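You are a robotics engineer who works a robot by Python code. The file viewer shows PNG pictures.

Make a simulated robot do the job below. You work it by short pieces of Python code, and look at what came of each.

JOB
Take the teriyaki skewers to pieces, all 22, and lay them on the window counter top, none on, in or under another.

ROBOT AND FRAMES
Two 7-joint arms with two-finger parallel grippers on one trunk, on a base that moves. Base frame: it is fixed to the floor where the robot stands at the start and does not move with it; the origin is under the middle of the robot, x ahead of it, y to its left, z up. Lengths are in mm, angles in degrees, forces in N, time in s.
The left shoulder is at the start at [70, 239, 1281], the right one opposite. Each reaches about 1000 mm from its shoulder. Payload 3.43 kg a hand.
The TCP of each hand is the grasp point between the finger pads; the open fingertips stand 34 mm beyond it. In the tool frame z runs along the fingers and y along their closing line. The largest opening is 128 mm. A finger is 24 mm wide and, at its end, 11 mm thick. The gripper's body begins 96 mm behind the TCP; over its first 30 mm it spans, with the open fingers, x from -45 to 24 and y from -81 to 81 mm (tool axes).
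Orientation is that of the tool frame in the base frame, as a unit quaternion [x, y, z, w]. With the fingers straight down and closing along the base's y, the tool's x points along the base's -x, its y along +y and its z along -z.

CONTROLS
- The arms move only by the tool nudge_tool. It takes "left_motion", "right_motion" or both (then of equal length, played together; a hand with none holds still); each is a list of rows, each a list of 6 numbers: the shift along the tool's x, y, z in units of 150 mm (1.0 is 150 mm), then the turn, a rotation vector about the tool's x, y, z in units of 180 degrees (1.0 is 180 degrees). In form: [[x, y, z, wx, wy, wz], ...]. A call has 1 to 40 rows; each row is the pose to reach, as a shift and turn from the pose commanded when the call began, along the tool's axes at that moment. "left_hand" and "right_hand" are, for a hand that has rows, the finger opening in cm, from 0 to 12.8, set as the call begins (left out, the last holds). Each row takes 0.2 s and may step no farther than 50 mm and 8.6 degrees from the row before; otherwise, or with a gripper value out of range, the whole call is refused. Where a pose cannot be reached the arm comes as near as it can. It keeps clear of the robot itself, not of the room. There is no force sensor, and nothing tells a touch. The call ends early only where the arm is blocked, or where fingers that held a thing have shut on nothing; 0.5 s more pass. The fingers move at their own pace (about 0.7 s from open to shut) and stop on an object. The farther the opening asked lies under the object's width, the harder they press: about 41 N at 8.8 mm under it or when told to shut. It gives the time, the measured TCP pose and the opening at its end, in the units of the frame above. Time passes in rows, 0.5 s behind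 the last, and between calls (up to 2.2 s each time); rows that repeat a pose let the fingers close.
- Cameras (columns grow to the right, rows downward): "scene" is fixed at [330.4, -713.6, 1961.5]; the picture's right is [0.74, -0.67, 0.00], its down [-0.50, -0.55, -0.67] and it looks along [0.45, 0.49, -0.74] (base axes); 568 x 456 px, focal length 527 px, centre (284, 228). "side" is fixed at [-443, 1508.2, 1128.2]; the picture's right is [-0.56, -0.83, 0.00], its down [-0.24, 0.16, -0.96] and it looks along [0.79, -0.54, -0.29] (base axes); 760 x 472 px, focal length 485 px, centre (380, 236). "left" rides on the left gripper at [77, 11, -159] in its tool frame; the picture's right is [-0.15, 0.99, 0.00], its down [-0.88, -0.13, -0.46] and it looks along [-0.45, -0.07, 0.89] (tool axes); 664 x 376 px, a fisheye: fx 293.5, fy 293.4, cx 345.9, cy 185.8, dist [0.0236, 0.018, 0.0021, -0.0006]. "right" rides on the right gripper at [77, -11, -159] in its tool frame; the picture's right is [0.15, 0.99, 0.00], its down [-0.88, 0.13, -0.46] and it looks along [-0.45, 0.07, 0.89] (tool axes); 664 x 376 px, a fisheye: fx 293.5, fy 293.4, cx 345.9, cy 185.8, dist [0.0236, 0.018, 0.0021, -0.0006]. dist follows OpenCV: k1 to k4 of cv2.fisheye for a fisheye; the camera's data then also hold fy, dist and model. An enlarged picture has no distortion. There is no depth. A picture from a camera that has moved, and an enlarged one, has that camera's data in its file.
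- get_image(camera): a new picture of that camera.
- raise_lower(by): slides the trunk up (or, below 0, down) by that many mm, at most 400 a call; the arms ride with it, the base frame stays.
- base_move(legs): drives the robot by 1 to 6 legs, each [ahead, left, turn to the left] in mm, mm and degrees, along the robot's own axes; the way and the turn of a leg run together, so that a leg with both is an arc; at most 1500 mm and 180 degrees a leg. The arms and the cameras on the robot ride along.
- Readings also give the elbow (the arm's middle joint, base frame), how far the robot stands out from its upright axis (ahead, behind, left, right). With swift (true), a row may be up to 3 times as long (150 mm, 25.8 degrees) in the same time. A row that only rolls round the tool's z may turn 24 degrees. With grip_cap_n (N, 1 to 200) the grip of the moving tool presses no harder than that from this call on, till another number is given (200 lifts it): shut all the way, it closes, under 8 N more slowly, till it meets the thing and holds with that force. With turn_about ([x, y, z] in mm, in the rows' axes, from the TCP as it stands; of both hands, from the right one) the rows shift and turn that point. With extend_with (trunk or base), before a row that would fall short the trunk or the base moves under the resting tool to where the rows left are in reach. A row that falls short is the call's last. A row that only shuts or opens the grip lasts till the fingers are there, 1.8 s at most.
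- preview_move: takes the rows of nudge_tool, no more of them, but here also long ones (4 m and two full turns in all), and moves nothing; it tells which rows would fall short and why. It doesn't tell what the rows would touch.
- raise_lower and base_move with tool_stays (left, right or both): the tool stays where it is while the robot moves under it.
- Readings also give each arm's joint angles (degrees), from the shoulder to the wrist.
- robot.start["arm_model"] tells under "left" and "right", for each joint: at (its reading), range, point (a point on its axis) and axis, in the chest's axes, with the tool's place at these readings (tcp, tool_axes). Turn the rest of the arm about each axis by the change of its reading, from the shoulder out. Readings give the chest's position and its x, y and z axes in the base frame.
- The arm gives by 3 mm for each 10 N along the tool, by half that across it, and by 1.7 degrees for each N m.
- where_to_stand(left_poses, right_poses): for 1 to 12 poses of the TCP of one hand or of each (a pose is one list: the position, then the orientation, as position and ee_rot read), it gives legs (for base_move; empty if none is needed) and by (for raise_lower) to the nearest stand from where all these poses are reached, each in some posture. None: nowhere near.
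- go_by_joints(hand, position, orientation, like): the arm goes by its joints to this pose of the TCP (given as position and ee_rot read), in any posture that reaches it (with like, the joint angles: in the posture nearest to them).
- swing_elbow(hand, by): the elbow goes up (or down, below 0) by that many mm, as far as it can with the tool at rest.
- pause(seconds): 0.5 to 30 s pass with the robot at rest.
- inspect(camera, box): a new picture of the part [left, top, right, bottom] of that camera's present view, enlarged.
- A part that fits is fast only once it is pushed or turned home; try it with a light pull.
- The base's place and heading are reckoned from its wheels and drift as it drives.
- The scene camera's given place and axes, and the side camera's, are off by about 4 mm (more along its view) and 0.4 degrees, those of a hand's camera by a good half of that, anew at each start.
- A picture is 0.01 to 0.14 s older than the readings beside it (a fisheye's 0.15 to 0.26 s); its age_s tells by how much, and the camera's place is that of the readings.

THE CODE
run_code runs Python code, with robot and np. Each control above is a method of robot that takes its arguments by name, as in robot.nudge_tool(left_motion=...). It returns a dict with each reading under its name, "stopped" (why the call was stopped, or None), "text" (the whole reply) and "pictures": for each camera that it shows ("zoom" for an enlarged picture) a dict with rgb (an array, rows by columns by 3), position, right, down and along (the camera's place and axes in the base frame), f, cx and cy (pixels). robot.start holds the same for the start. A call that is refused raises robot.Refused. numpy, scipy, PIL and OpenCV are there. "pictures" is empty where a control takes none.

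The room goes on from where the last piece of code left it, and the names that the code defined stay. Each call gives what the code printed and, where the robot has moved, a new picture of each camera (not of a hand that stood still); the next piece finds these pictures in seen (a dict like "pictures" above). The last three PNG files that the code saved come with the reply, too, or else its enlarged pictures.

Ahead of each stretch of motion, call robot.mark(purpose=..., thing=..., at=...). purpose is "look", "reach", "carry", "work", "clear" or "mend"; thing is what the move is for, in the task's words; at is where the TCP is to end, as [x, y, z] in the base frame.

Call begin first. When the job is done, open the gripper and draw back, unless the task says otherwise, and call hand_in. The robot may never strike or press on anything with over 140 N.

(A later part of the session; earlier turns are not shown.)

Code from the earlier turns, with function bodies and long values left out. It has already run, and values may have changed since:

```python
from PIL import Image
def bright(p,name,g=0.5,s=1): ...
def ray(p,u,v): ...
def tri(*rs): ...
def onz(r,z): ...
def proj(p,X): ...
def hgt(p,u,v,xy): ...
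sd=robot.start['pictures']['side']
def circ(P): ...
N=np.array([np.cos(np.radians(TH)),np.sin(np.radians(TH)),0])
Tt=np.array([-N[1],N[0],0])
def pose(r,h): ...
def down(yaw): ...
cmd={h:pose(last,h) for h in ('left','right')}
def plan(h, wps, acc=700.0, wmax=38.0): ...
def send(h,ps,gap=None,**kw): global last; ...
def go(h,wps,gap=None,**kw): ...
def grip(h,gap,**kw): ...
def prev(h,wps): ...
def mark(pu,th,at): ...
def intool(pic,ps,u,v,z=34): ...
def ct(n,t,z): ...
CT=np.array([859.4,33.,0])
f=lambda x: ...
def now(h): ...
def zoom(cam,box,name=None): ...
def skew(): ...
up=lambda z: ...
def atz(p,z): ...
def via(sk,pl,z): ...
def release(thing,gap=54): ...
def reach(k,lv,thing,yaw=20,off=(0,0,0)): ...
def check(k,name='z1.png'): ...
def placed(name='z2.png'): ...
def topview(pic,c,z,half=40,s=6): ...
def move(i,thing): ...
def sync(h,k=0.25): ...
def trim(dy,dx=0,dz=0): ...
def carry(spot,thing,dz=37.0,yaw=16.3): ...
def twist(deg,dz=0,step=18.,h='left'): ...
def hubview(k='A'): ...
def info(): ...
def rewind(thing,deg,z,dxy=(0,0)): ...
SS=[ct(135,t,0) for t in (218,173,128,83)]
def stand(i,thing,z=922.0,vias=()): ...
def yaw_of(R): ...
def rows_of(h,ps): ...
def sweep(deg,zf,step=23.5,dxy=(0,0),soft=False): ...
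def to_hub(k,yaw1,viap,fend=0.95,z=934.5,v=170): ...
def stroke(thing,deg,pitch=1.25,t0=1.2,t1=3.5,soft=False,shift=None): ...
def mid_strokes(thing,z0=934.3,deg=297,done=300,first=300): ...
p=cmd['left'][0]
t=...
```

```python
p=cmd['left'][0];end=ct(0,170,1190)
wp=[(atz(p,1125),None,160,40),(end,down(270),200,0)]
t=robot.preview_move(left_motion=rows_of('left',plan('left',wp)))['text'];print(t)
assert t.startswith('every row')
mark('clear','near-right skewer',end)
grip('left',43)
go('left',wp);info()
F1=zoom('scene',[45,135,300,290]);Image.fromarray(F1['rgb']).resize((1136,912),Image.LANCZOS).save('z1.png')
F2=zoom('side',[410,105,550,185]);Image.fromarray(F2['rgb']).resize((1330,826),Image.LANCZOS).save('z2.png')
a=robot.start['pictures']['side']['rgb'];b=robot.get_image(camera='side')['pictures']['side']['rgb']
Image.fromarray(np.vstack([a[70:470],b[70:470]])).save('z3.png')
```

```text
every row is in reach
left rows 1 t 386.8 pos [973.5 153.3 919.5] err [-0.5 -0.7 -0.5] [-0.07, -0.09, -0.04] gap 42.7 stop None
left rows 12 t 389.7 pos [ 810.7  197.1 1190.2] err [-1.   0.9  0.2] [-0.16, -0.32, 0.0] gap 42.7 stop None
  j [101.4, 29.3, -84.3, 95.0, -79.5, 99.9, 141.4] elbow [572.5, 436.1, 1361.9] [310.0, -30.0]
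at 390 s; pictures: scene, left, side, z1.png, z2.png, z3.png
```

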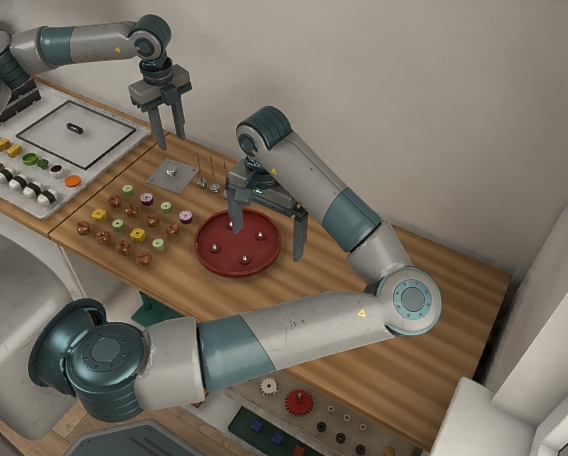

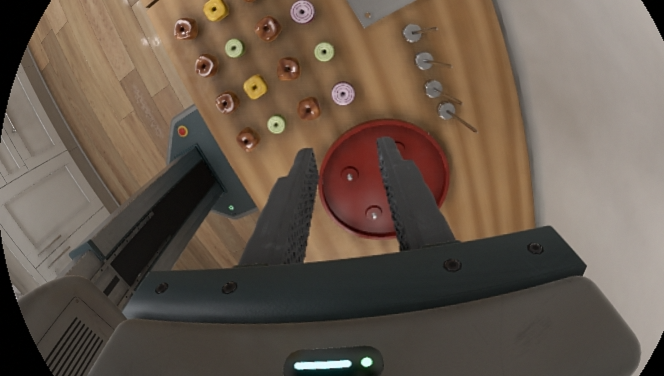

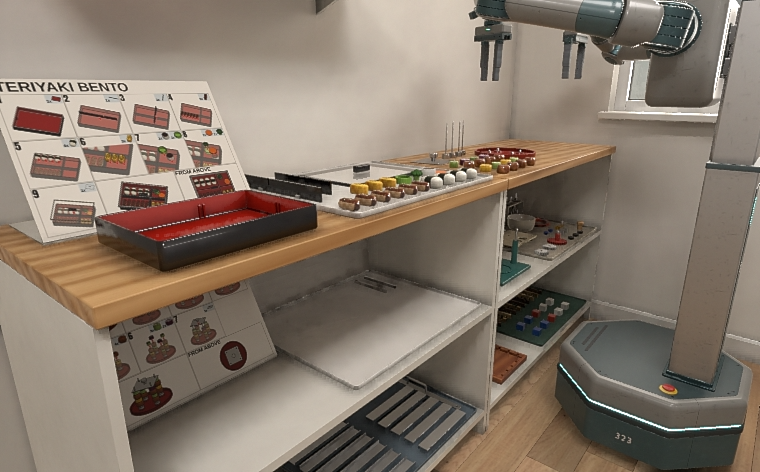

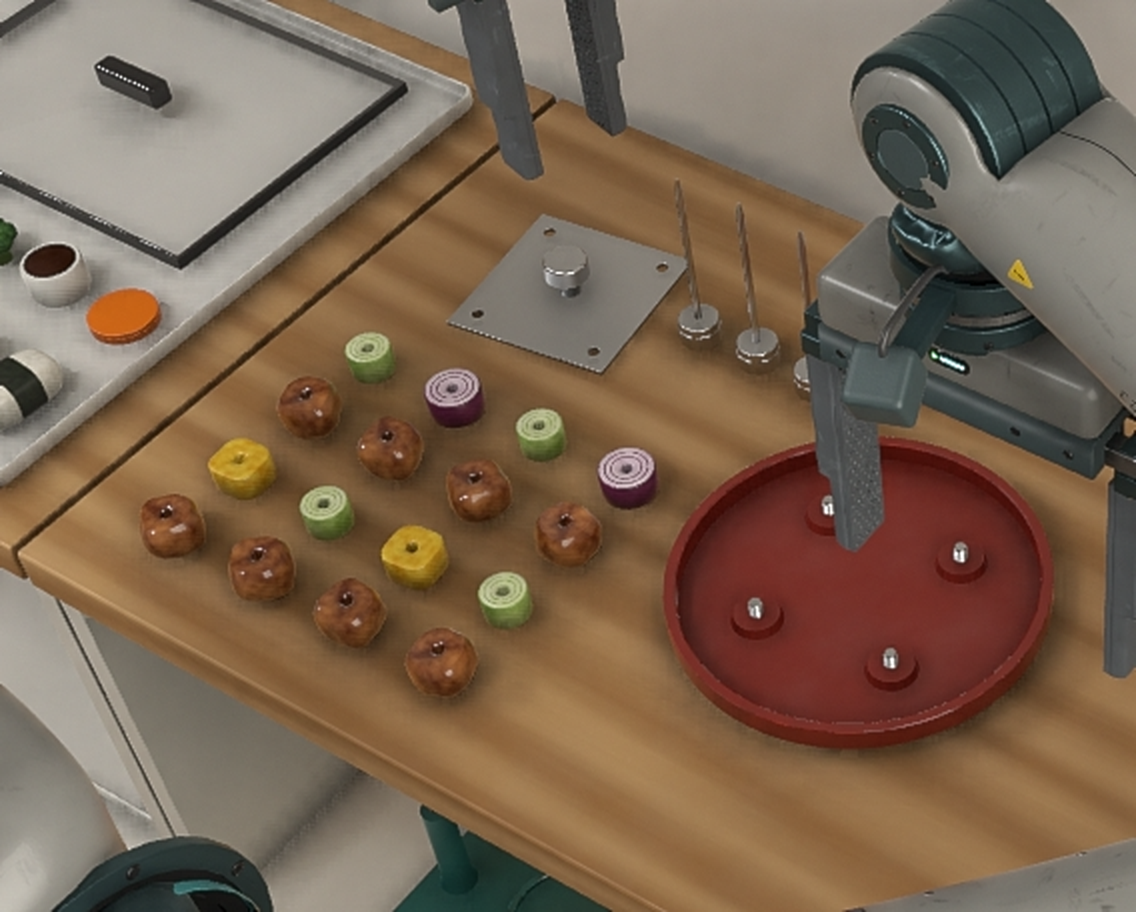

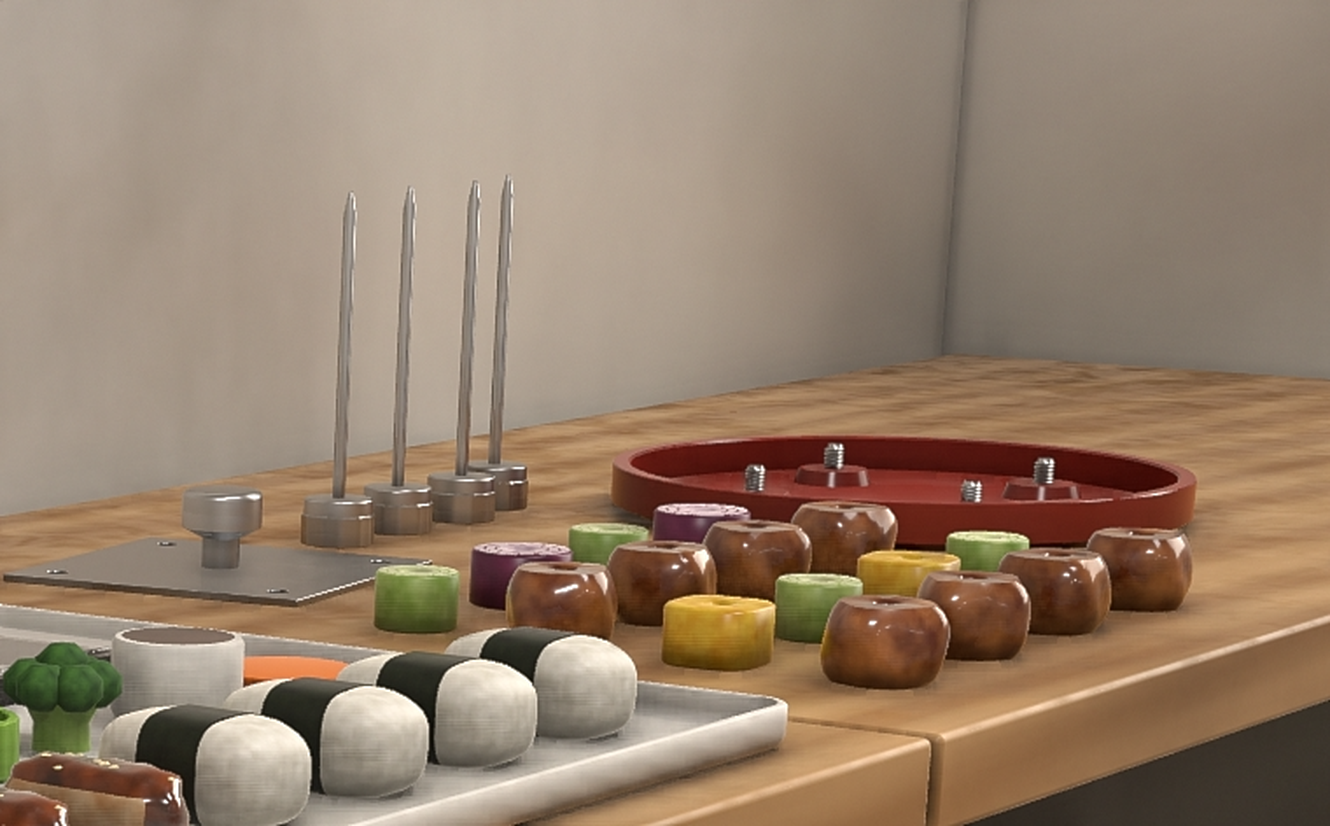

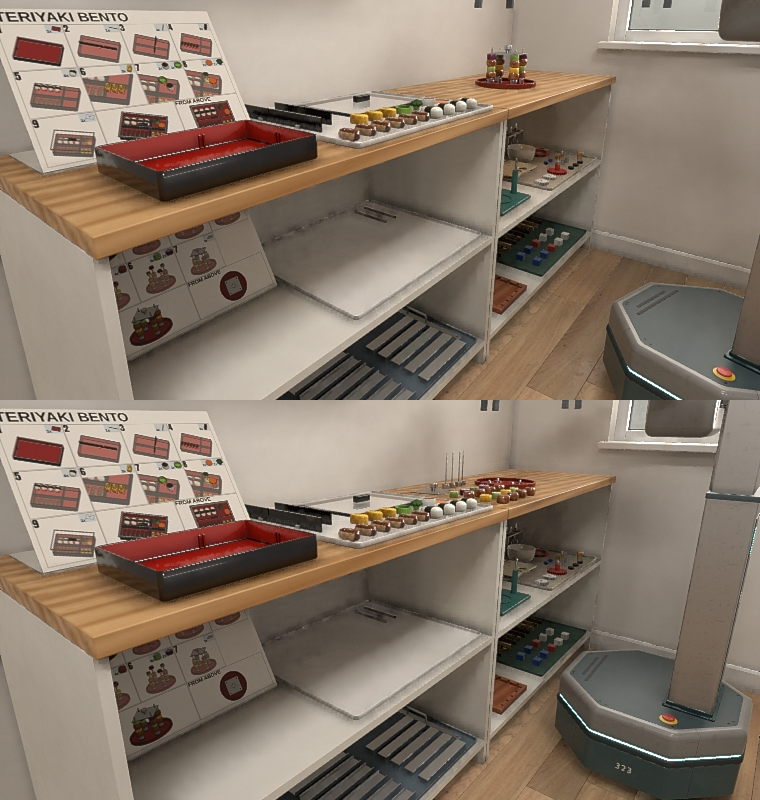

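```python
pl_=robot.get_image(camera='left')['pictures']['left']
for uv in [(32,70),(75,150),(118,215)]:
    x=onz(ray(pl_,*uv),0);print('cabinet foot n,t',x@N,x@Tt)
o,d=ray(sd,759,120);x=o+d*(-830-o@Tt)/(d@Tt);print('sill seen to n',x@N,'sill starts n',np.array([895.8,-602.9,0])@N)
_=zoom('left',[0,20,170,290],'z1.png')
_=zoom('left',[330,0,510,160],'z2.png')
Image.fromarray(robot.get_image(camera='right')['pictures']['right']['rgb']).save('z3.png')
```

```text
cabinet foot n,t -873.8013635300375 990.3652810532095
cabinet foot n,t -888.0896589120301 373.3119328923641
cabinet foot n,t -904.4565165877674 -148.38136460430508
sill seen to n 98.38444798231083 sill starts n 690.5796217430294
at 390 s; pictures: z1.png, z2.png, z3.png
```

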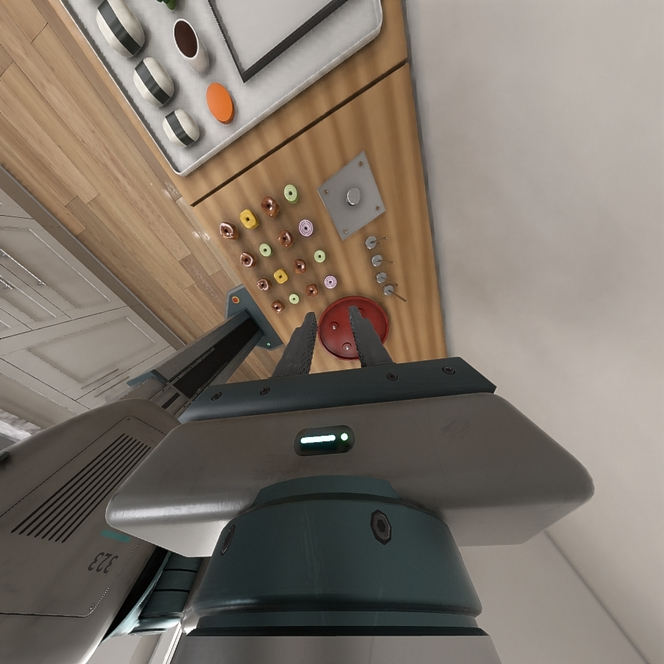

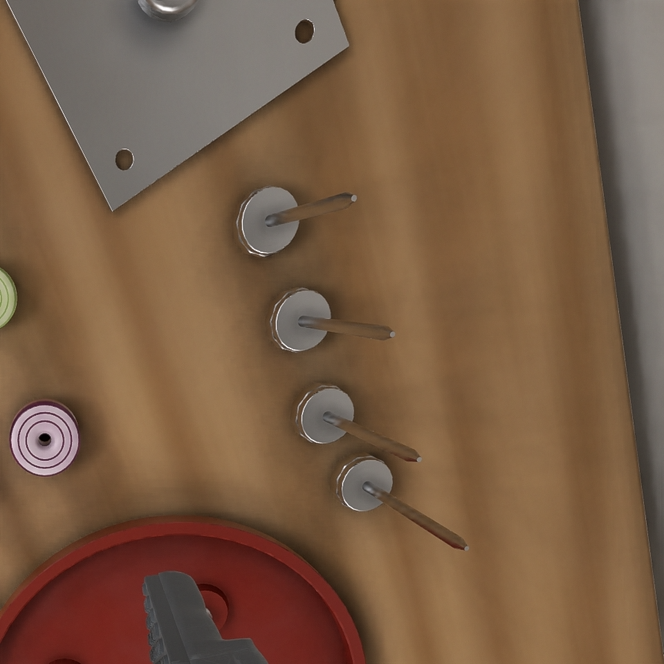

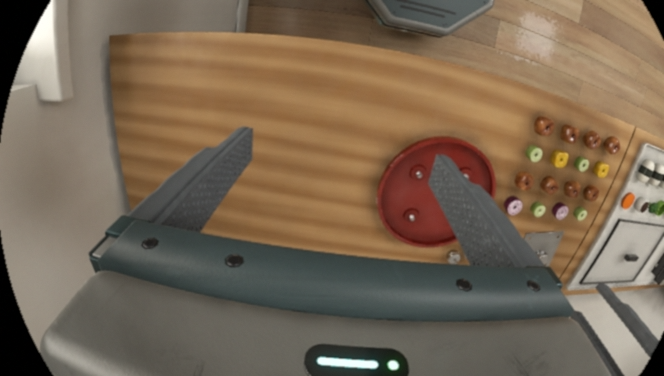

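```python
Q=np.array([onz(ray(_,*uv),898.5) for uv in [(271,220),(303,320),(327,416),(368,487)]])
print([np.array([(q-CT)@N,(q-CT)@Tt]) for q in Q],'hub gaps',np.linalg.norm(np.diff(Q,axis=0),axis=1)-28)
print('to platter',np.linalg.norm((Q[3]-CT-[1.3,1,0])[:2])-116-14)
```

```text
[array([133.5, 219.3]), array([134.3, 173.1]), array([132.2, 125.7]), array([141.5,  82.5])] hub gaps [18.2 19.4 16.2]
to platter 32.1290275154181
at 390 s; pictures: none, as the robot has not moved
```

Request:
hand_in()

```text
Handed in.
```

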